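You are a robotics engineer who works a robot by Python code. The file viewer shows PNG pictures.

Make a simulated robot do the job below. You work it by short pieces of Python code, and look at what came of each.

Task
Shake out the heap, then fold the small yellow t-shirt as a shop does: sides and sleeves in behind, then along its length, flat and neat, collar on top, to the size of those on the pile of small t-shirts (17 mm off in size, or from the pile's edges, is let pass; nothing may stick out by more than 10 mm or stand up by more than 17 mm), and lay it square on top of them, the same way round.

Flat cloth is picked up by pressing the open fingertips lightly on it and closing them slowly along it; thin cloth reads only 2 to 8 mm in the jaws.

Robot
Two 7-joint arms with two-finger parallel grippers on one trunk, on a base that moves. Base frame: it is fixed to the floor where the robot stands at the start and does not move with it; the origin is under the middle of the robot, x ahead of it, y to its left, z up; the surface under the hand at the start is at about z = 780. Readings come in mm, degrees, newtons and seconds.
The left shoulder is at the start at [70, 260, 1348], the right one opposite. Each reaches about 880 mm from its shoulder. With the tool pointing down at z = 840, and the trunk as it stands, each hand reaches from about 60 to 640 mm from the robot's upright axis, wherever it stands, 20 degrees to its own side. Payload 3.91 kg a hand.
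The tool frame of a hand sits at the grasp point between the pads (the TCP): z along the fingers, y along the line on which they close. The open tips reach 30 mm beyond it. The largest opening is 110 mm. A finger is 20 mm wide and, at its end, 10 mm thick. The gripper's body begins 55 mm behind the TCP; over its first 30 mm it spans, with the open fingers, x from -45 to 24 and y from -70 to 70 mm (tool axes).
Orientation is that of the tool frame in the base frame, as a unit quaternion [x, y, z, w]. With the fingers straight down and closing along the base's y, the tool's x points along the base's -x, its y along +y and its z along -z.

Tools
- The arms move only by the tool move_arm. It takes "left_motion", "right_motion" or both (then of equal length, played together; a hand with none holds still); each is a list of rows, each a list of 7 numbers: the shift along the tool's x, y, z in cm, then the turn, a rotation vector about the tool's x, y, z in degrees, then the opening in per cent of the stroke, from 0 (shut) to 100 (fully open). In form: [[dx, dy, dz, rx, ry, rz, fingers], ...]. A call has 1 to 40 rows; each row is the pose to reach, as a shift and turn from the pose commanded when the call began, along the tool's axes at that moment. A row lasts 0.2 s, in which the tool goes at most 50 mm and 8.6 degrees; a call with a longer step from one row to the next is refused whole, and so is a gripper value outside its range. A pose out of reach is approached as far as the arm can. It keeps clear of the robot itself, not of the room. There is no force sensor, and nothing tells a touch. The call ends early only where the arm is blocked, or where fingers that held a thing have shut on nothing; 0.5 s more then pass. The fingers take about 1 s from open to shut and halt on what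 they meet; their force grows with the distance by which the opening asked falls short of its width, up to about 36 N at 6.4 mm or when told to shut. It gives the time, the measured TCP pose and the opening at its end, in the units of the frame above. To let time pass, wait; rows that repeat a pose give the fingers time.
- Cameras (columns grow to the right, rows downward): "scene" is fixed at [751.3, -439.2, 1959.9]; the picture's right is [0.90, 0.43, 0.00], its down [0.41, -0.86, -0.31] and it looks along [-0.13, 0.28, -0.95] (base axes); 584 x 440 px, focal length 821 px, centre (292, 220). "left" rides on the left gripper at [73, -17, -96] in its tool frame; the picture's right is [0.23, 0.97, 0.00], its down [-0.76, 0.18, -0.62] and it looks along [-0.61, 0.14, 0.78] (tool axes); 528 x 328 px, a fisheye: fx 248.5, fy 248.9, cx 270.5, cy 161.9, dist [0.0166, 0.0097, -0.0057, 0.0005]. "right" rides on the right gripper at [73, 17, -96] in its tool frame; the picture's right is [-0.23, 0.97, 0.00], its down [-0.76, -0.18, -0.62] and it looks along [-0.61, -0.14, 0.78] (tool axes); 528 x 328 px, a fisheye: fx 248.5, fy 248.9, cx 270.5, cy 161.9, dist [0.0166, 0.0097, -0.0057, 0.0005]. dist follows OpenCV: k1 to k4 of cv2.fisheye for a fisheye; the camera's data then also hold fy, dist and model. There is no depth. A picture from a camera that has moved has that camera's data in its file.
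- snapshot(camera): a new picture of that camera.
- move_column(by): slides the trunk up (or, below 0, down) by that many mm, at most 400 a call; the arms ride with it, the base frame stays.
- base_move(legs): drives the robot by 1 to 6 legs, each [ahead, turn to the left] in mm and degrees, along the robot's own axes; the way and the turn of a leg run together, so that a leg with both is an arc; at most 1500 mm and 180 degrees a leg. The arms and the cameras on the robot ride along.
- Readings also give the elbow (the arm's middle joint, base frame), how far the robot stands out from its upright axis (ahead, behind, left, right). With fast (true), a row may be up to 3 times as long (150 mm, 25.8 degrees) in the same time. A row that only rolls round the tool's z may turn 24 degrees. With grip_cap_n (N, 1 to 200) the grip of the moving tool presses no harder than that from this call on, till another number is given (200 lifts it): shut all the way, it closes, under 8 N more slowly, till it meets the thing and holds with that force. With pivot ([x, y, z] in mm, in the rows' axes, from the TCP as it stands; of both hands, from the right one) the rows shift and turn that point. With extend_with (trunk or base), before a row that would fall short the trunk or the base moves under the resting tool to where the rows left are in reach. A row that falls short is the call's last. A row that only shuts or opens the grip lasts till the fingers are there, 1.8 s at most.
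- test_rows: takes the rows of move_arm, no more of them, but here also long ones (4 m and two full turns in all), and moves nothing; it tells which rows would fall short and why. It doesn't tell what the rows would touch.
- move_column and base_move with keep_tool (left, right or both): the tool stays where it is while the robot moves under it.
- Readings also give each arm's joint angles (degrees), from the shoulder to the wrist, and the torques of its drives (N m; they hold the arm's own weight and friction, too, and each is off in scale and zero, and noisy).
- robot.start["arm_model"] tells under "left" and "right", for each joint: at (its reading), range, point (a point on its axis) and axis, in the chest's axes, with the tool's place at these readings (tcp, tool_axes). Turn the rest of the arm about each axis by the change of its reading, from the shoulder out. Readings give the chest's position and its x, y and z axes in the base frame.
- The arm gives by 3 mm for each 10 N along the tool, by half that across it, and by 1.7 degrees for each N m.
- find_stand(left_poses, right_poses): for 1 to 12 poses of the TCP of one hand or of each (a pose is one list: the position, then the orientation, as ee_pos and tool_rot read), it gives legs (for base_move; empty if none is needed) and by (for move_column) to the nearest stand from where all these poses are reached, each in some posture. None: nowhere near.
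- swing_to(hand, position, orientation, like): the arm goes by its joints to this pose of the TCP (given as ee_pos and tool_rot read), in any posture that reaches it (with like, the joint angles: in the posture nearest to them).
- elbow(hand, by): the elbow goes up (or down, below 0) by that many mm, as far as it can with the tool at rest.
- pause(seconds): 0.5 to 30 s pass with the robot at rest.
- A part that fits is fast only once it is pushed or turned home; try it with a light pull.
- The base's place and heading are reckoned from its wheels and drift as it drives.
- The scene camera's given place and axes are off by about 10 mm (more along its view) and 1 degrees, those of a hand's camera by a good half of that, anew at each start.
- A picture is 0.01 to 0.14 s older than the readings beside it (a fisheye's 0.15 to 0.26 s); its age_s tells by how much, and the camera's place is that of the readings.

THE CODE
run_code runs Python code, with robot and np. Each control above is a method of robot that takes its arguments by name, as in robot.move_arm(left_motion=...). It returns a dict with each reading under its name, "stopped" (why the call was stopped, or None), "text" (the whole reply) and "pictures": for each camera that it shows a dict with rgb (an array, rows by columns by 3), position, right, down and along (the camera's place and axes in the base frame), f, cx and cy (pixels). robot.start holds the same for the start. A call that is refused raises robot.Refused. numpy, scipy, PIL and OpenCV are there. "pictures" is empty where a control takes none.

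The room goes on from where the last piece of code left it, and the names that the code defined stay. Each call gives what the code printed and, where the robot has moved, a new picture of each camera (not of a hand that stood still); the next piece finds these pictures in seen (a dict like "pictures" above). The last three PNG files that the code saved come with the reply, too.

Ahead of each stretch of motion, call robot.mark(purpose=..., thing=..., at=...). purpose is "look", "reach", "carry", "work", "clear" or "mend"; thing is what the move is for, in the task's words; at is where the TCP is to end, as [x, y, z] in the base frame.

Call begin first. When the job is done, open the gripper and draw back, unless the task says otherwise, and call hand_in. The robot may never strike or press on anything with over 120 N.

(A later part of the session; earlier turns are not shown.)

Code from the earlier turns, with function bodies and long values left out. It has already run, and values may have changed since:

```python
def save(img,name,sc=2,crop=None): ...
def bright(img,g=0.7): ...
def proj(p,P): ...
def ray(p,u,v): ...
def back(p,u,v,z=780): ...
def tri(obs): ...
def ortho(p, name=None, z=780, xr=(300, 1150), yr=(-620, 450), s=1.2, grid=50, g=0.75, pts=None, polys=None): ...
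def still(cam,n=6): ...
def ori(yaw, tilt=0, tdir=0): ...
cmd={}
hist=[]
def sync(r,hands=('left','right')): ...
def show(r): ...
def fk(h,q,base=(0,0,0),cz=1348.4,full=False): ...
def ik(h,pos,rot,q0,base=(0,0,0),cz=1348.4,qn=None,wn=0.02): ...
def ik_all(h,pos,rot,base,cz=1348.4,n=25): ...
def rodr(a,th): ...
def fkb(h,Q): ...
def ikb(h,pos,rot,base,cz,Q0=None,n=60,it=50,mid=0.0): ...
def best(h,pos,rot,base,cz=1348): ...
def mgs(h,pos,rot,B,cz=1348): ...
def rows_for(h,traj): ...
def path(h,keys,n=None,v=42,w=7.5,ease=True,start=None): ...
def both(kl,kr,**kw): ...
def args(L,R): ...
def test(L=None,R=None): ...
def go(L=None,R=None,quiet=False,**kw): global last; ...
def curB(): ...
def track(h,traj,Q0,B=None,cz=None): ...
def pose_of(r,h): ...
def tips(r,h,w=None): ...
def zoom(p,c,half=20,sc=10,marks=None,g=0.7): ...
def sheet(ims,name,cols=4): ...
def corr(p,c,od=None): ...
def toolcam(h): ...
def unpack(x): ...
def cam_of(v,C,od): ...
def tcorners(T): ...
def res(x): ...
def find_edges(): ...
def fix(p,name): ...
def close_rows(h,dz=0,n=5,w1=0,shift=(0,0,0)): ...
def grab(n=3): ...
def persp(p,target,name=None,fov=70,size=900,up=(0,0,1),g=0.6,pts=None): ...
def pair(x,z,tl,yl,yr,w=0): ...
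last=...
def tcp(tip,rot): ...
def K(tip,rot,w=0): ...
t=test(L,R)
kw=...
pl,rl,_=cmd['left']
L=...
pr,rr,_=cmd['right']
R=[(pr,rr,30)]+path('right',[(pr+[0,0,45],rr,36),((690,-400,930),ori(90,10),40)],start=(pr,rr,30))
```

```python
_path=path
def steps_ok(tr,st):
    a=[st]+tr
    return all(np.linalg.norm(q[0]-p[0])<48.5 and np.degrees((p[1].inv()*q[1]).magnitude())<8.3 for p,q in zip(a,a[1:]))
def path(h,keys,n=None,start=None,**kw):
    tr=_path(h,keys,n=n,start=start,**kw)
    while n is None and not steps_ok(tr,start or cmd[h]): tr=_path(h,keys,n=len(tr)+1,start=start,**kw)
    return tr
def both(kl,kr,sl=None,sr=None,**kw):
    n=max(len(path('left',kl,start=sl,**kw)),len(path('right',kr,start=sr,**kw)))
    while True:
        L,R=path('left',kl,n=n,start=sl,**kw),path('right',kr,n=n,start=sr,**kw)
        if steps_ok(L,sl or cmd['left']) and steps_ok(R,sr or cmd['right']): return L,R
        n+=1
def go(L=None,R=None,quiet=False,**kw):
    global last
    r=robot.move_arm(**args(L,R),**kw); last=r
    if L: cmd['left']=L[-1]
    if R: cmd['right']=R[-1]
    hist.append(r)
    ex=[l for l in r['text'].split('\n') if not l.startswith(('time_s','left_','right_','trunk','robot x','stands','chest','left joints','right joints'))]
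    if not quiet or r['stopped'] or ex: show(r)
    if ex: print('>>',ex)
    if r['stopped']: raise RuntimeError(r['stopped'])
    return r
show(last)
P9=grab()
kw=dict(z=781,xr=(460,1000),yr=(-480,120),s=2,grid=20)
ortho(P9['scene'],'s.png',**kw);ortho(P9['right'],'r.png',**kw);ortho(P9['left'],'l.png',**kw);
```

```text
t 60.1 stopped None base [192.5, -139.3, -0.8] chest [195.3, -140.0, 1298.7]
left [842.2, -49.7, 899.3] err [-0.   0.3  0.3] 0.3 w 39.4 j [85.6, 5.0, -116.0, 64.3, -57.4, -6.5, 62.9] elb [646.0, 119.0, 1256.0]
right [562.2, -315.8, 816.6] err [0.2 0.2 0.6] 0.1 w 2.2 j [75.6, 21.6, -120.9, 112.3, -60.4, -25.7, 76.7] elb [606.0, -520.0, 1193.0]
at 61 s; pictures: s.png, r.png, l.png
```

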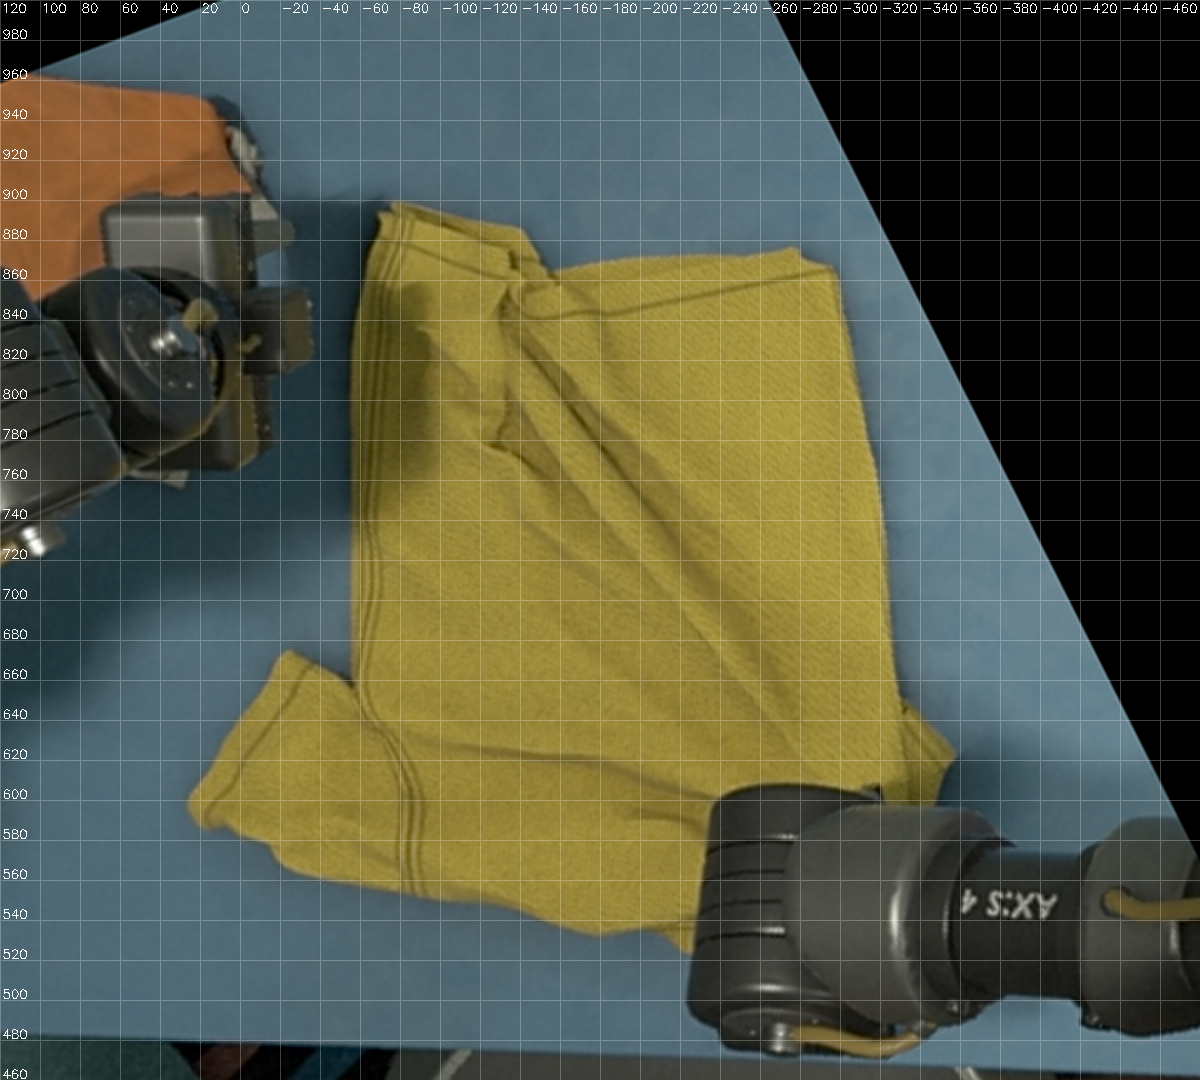

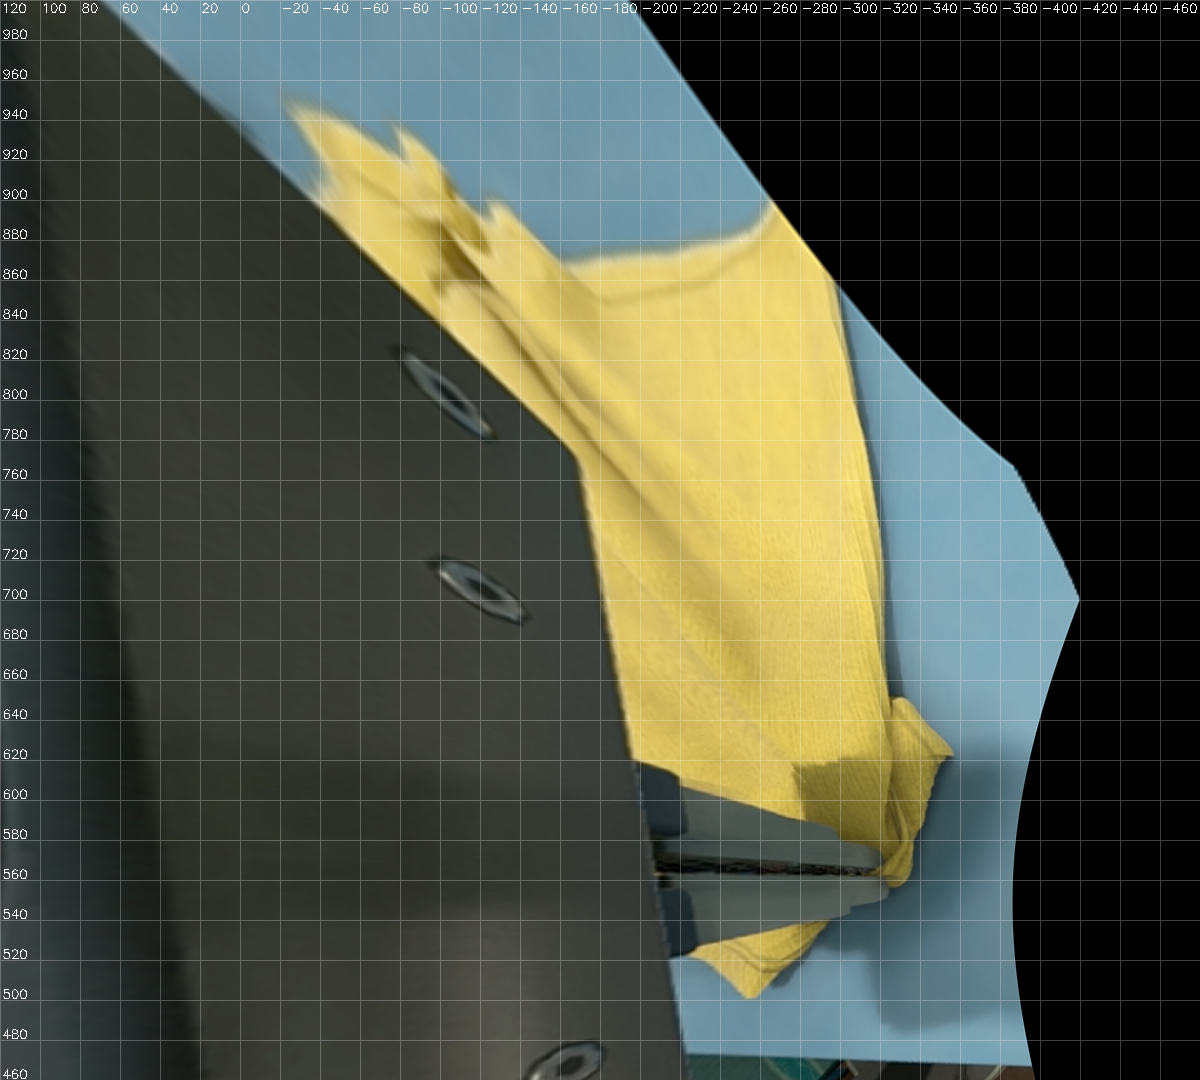

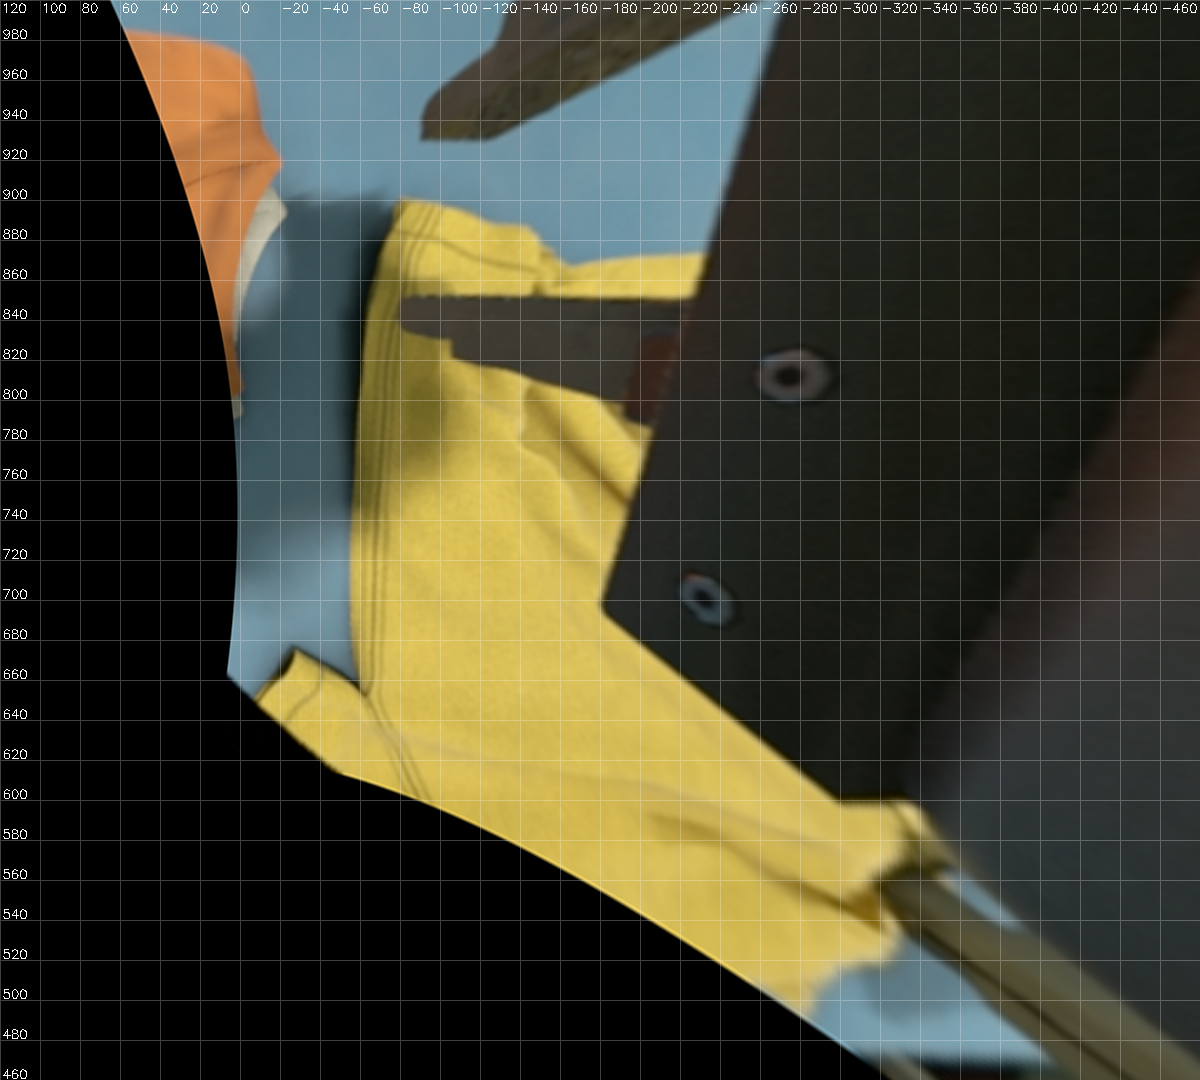

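```python
pr,rr,_=cmd['right']
go(None,[(pr,rr,30)],quiet=True)
robot.mark(purpose='reach',thing='both hem corners of the small yellow t-shirt',at=[845,-290,870])
L,R=both([K((872,-76,845),ori(-5,18),40)],[(pr+[0,0,45],ori(105),36),K((700,-310,860),ori(140,8),40),K((850,-295,840),ori(180,18),40)])
t=test(L,R)
if 'fall short' not in t['text']:
    go(L,R)
    P10=grab()
    kw=dict(z=781,xr=(460,1000),yr=(-480,120),s=2,grid=20)
    ortho(P10['scene'],'s.png',**kw);ortho(P10['right'],'r.png',**kw);ortho(P10['left'],'l.png',**kw);
```

```text
every row is in reach
t 65.0 stopped None base [192.5, -139.3, -0.8] chest [195.3, -139.8, 1298.2]
left [862.5, -75.1, 873.2] err [-0.2  0.9 -0.3] 0.0 w 39.4 j [73.9, 1.9, -94.6, 48.9, -62.5, -21.6, 128.8] elb [632.0, 96.0, 1191.0]
right [840.9, -293.9, 868.8] err [0.2 1.1 0.3] 0.3 w 39.1 j [85.4, 9.9, -123.7, 68.8, -47.5, -8.3, -28.4] elb [635.0, -446.0, 1251.0]
at 65 s; pictures: scene, right, left, s.png, r.png, l.png
```

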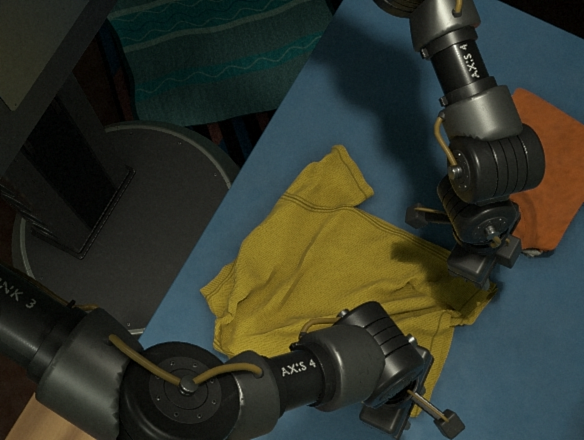

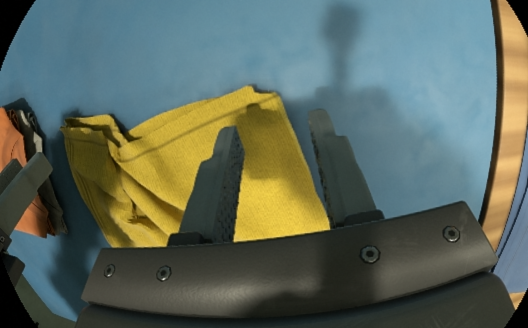

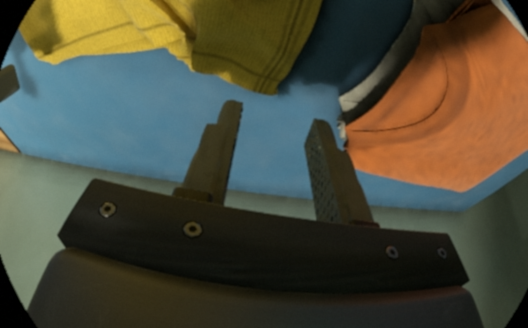

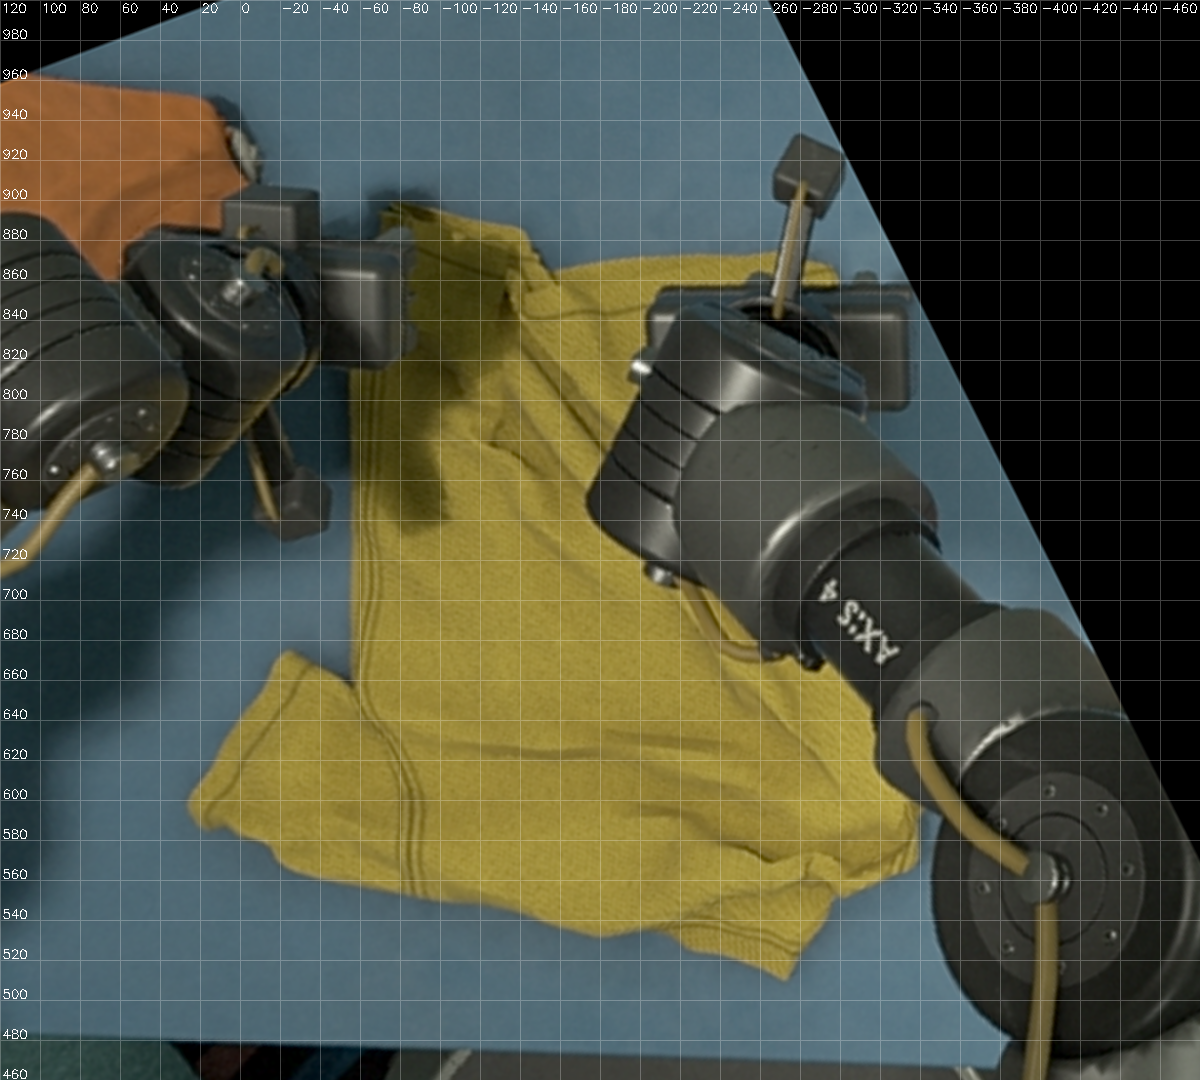

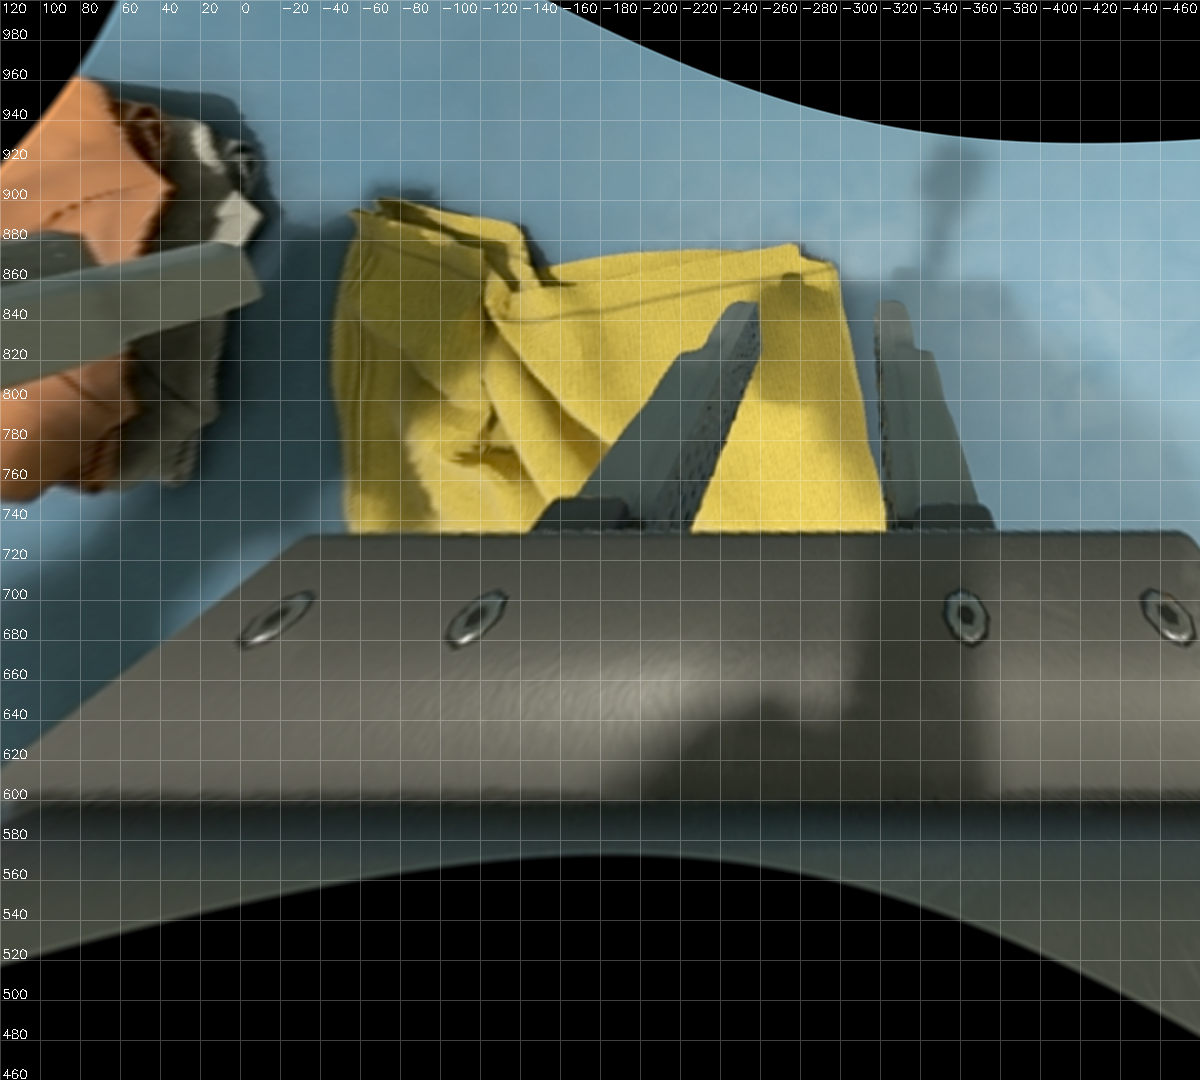

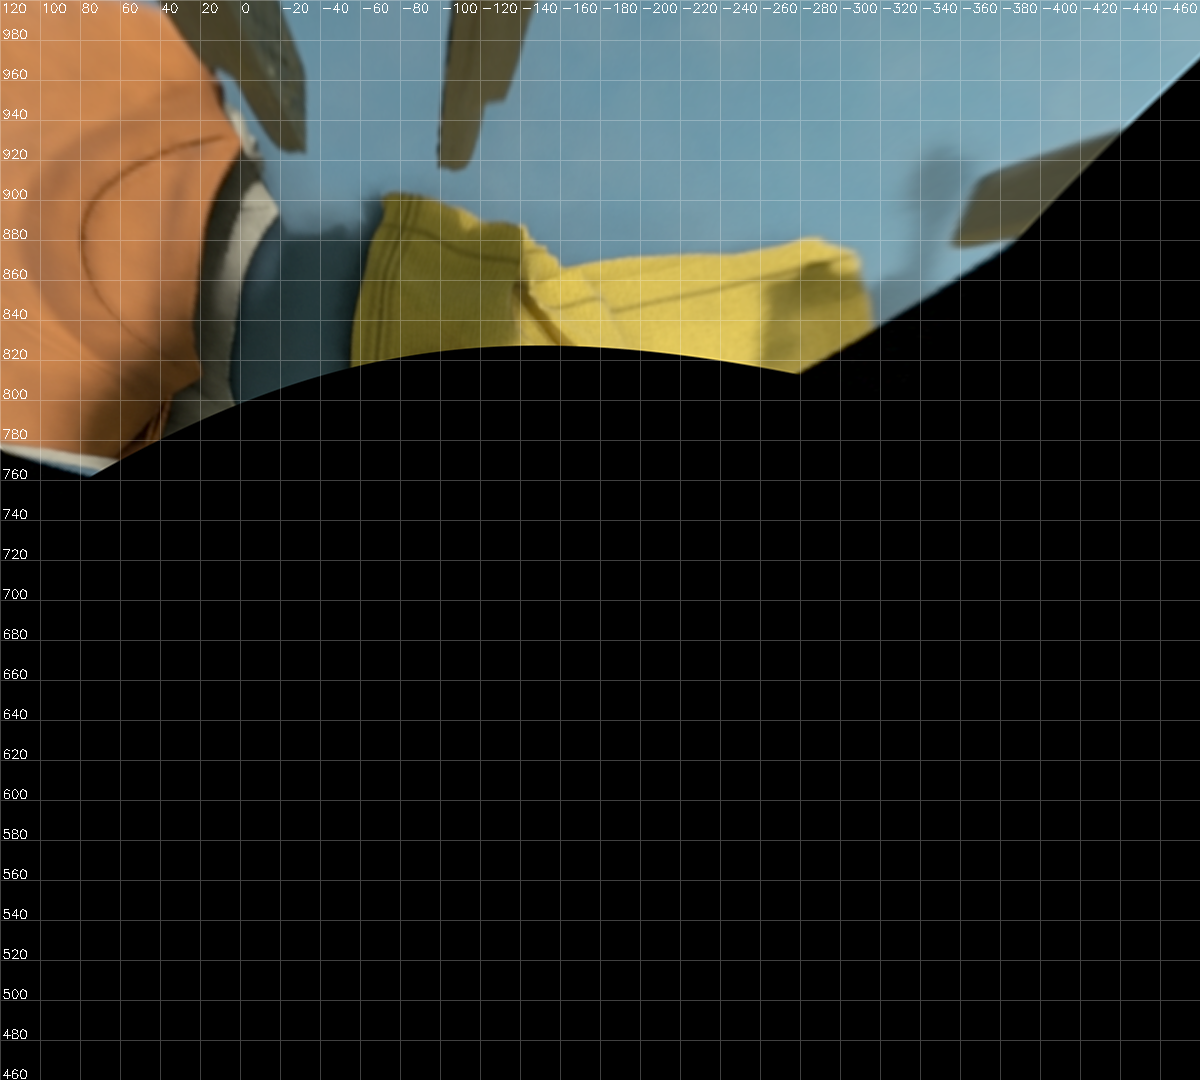

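```python
L,R=both([K((878,-77,781),ori(-5,18),40)],[K((850,-294,781),ori(180,18),40)],v=25)
t=test(L,R)
if 'fall short' not in t['text']:
    go(L,R)
    go(close_rows('left',0),close_rows('right',0))
    L,R=both([K((868,-74,815),ori(-3,18)),K((800,-64,915),ori(0,20))],[K((848,-297,815),ori(180,18)),K((800,-314,915),ori(180,20))],v=25)
    t=test(L,R)
    robot.mark(purpose='work',thing='spread the hem of the small yellow t-shirt',at=L[-1][0].tolist())
    if 'fall short' not in t['text']: go(L,R)
```

```text
every row is in reach
t 66.2 stopped None base [192.5, -139.3, -0.8] chest [191.9, -139.9, 1299.2]
left [868.3, -76.9, 814.8] err [-0.4  0.1  5.3] 0.4 w 39.1 j [68.2, -4.3, -97.7, 31.5, -53.2, -16.7, 118.8] elb [614.0, 55.0, 1156.0]
right [840.1, -293.1, 813.9] err [-0.6  0.9  4.4] 0.4 w 39.1 j [77.2, 8.0, -121.8, 59.0, -44.3, -9.7, -34.9] elb [626.0, -433.0, 1200.0]
t 72.7 stopped None base [192.5, -139.3, -0.8] chest [192.9, -139.6, 1298.7]
left [868.1, -78.3, 814.2] err [-0.6 -1.3  4.7] 0.5 w 6.9 j [68.2, -4.1, -97.6, 32.4, -53.2, -17.1, 119.0] elb [615.0, 57.0, 1156.0]
right [840.5, -291.7, 813.9] err [-0.2  2.3  4.4] 0.4 w 5.2 j [77.3, 8.0, -121.7, 59.2, -44.3, -9.6, -35.0] elb [627.0, -433.0, 1200.0]
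every row is in reach
t 75.0 stopped None base [192.5, -139.3, -0.8] chest [195.4, -140.0, 1298.4]
left [790.0, -63.5, 942.8] err [ 0.3  0.5 -0.4] 0.1 w 3.1 j [78.6, 11.9, -91.5, 83.3, -77.8, -29.4, 159.5] elb [638.0, 162.0, 1223.0]
right [789.7, -312.9, 943.6] err [-0.   1.1  0.4] 0.3 w 3.1 j [92.0, 20.1, -115.7, 92.9, -58.5, -18.2, -19.5] elb [625.0, -510.0, 1298.0]
at 75 s; pictures: scene, right, left
```

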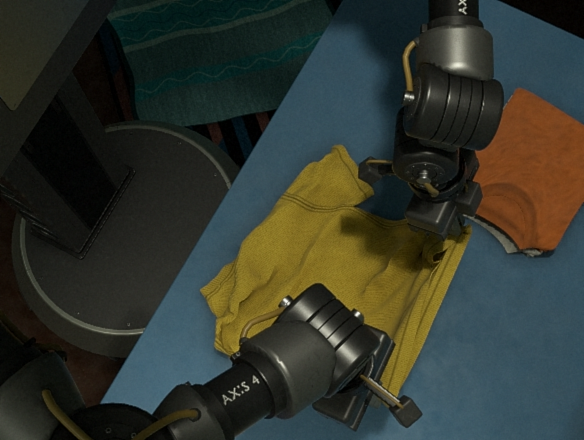

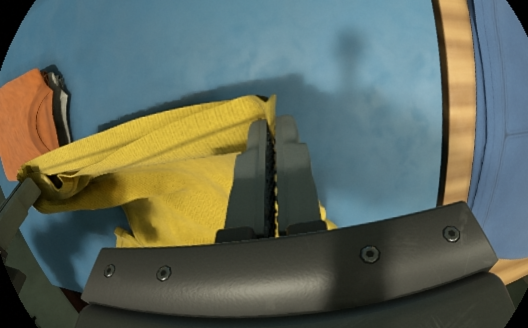

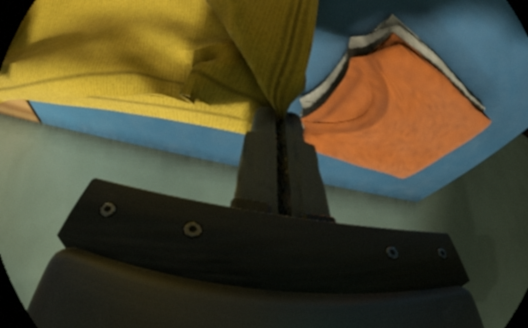

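```python
P11=grab()
save(bright(P11['scene']['rgb'],0.6),'s.png',4,(190,130,490,420))
save(bright(P11['right']['rgb'],0.7),'r.png',4,(0,60,340,260))
save(bright(P11['left']['rgb'],0.55),'l.png',3.5,(0,0,360,180))
```

```text
at 75 s; pictures: s.png, r.png, l.png
```

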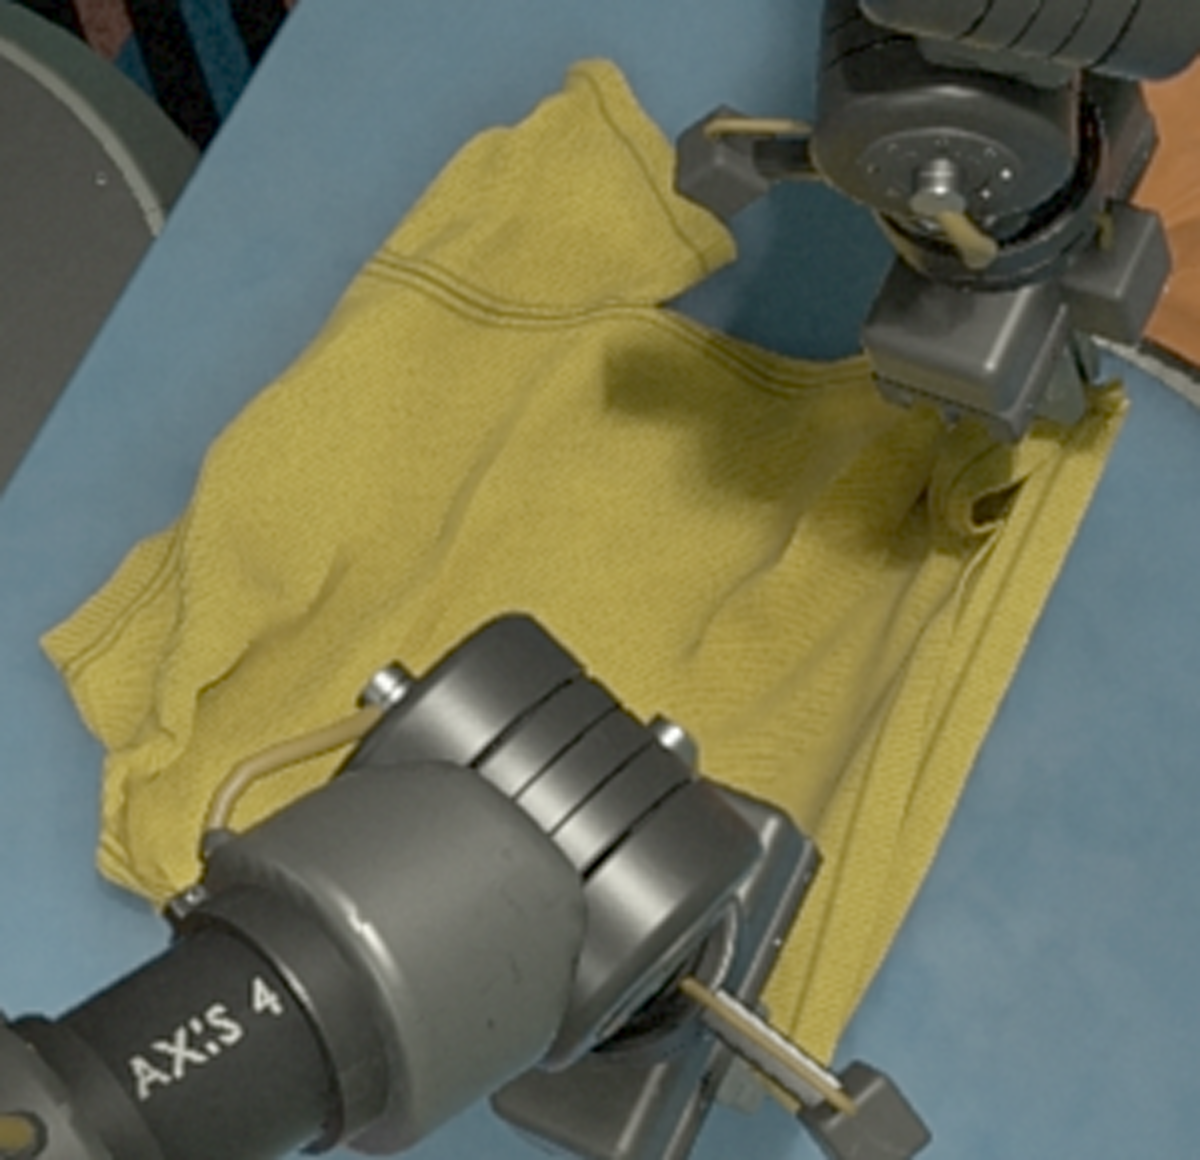

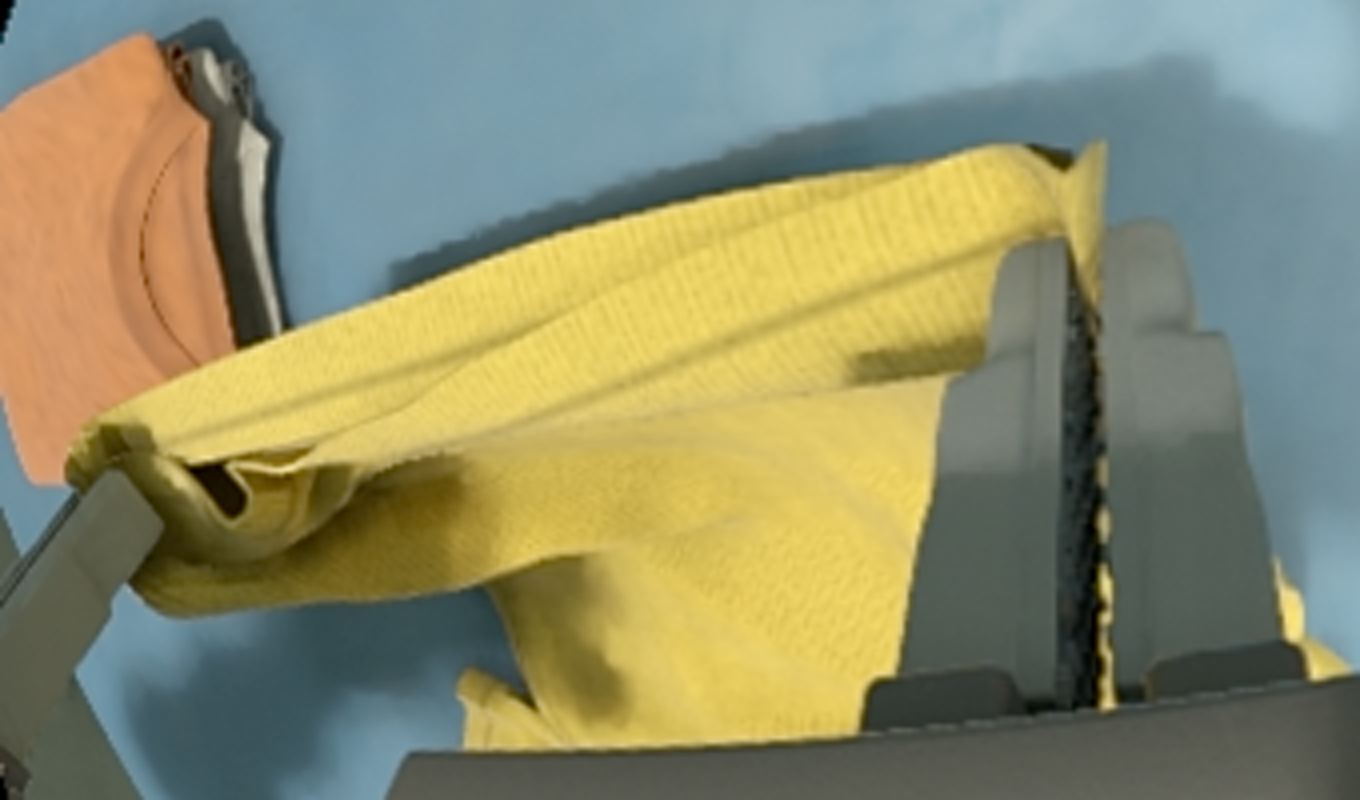

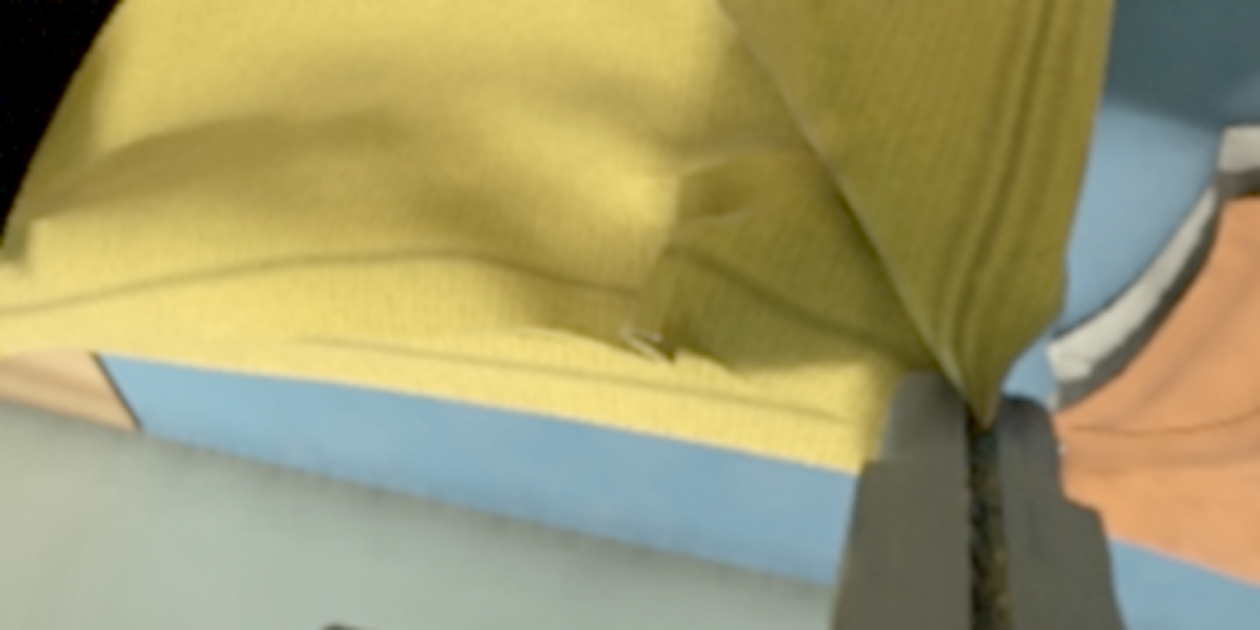

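```python
L,R=both([K((860,-72,900),ori(0,26)),K((905,-76,845),ori(0,32)),K((925,-77,790),ori(0,35))],[K((860,-321,900),ori(180,26)),K((905,-324,845),ori(180,32)),K((925,-323,790),ori(180,35))],v=22)
t=test(L,R)
robot.mark(purpose='work',thing='lay the hem of the small yellow t-shirt out flat',at=L[-1][0].tolist())
if 'fall short' not in t['text']:
    go(L,R)
    P12=grab()
    kw=dict(z=781,xr=(460,1000),yr=(-480,120),s=2,grid=20)
    ortho(P12['scene'],'s.png',**kw);ortho(P12['right'],'r.png',**kw)
```

```text
every row is in reach
t 78.1 stopped None base [192.5, -139.3, -0.8] chest [194.7, -139.9, 1298.5]
left [907.8, -76.8, 815.6] err [0.  0.2 1. ] 0.2 w 3.1 j [67.2, -0.2, -104.6, 41.8, -35.9, -28.2, 126.3] elb [614.0, 83.0, 1145.0]
right [907.4, -322.6, 814.6] err [-0.4  0.4  0. ] 0.3 w 3.0 j [74.2, 10.6, -122.9, 54.3, -28.4, -20.1, -43.3] elb [619.0, -450.0, 1180.0]
at 78 s; pictures: scene, right, left, s.png, r.png
```

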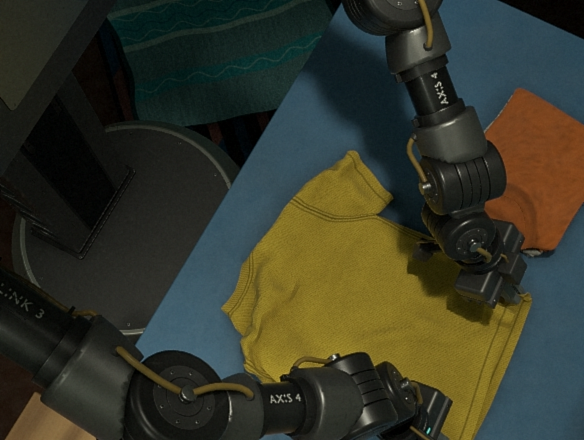

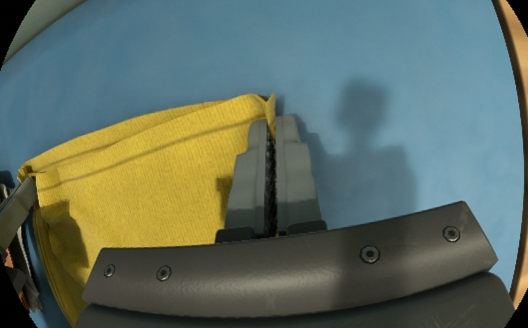

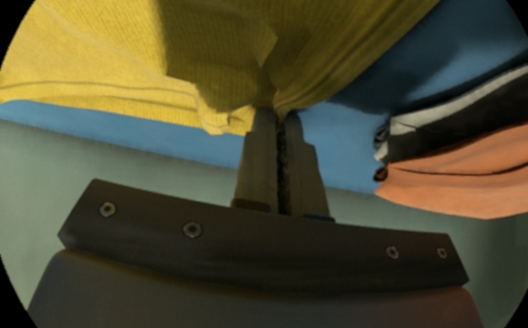

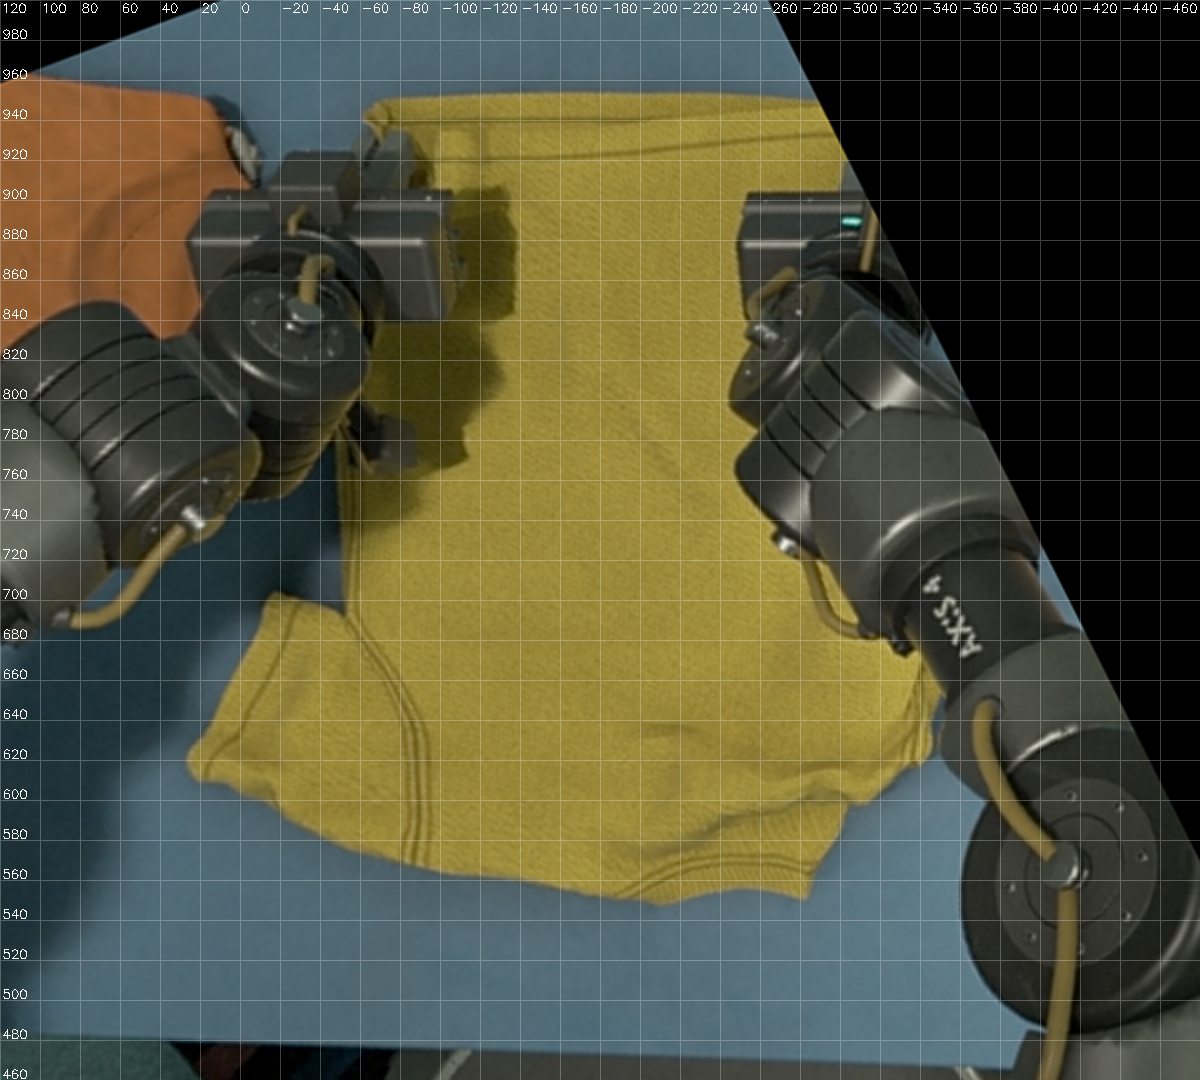

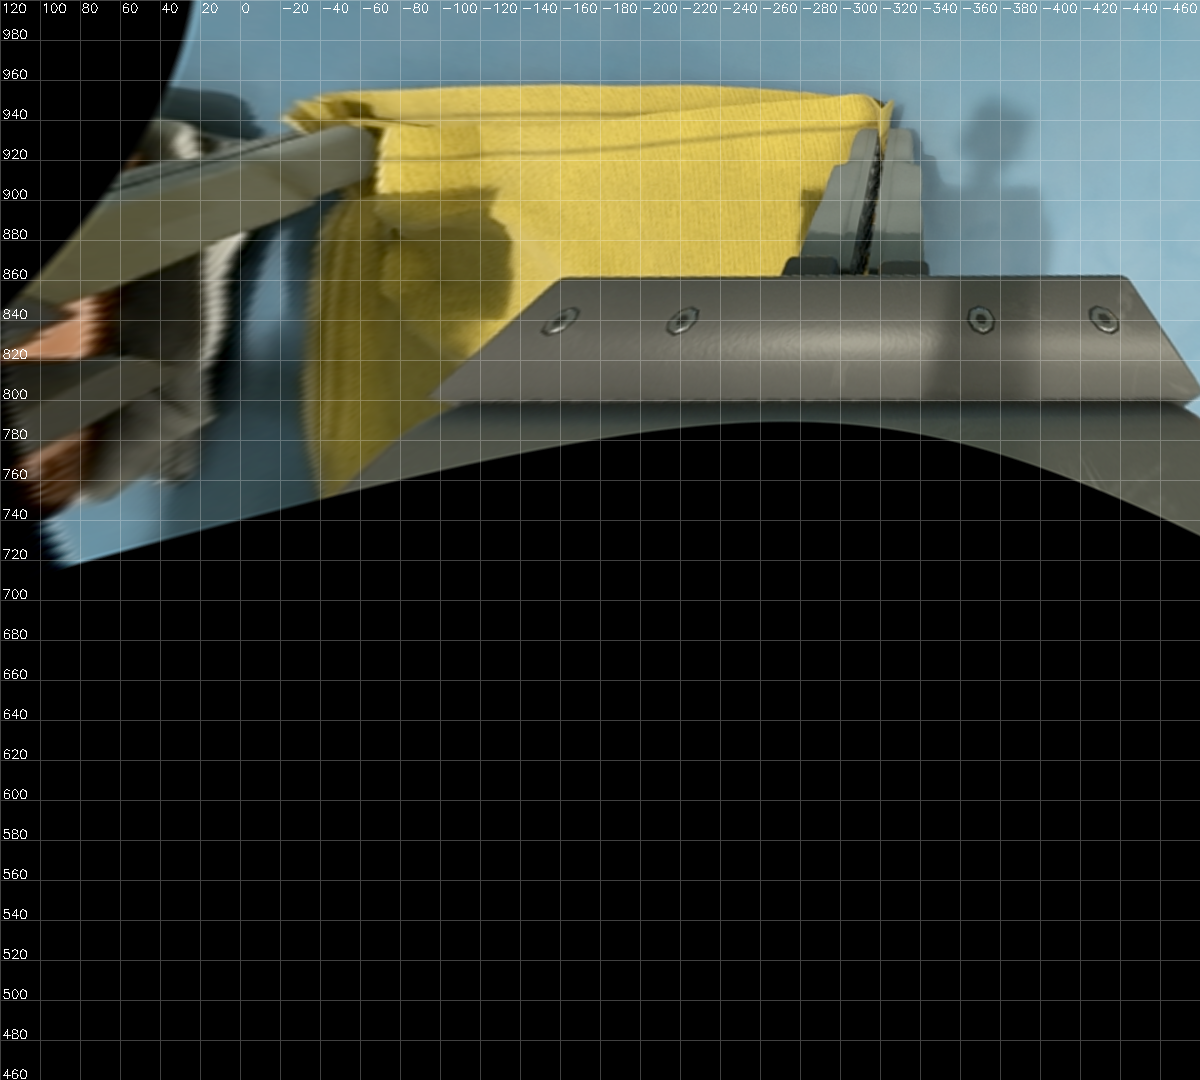

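```python
pl,rl,_=cmd['left'];pr,rr,_=cmd['right']
robot.mark(purpose='reach',thing='both shoulders of the small yellow t-shirt',at=[570,-85,880])
go([(pl,rl,30)],[(pr,rr,30)],quiet=True)
L,R=both([(pl+[-12,0,50],ori(-3,30),34),K((740,-75,865),ori(-50,14),40),K((572,-80,850),ori(-98,0),40)],[(pr+[-12,0,50],ori(178,30),34),K((780,-350,870),ori(150,14),40),K((630,-372,865),ori(120,0),44)])
t=test(L,R)
if 'fall short' not in t['text']:
    go(L,R)
    P13=grab()
    kw=dict(z=781,xr=(460,1000),yr=(-480,120),s=2,grid=20)
    ortho(P13['scene'],'s.png',**kw);ortho(P13['right'],'r.png',**kw);ortho(P13['left'],'l.png',**kw)
```

```text
every row is in reach
t 83.2 stopped None base [192.5, -139.3, -0.8] chest [195.5, -139.8, 1299.2]
left [572.1, -79.5, 879.3] err [ 0.1  0.5 -0.7] 0.1 w 40.2 j [82.2, 5.9, -115.1, 111.3, -68.3, -16.4, 96.7] elb [643.0, 125.0, 1235.0]
right [629.6, -371.8, 894.8] err [-0.4  0.2 -0.2] 0.1 w 43.0 j [81.3, 33.2, -107.9, 111.6, -71.4, -14.9, 46.3] elb [586.0, -588.0, 1240.0]
at 83 s; pictures: scene, right, left, s.png, r.png, l.png
```

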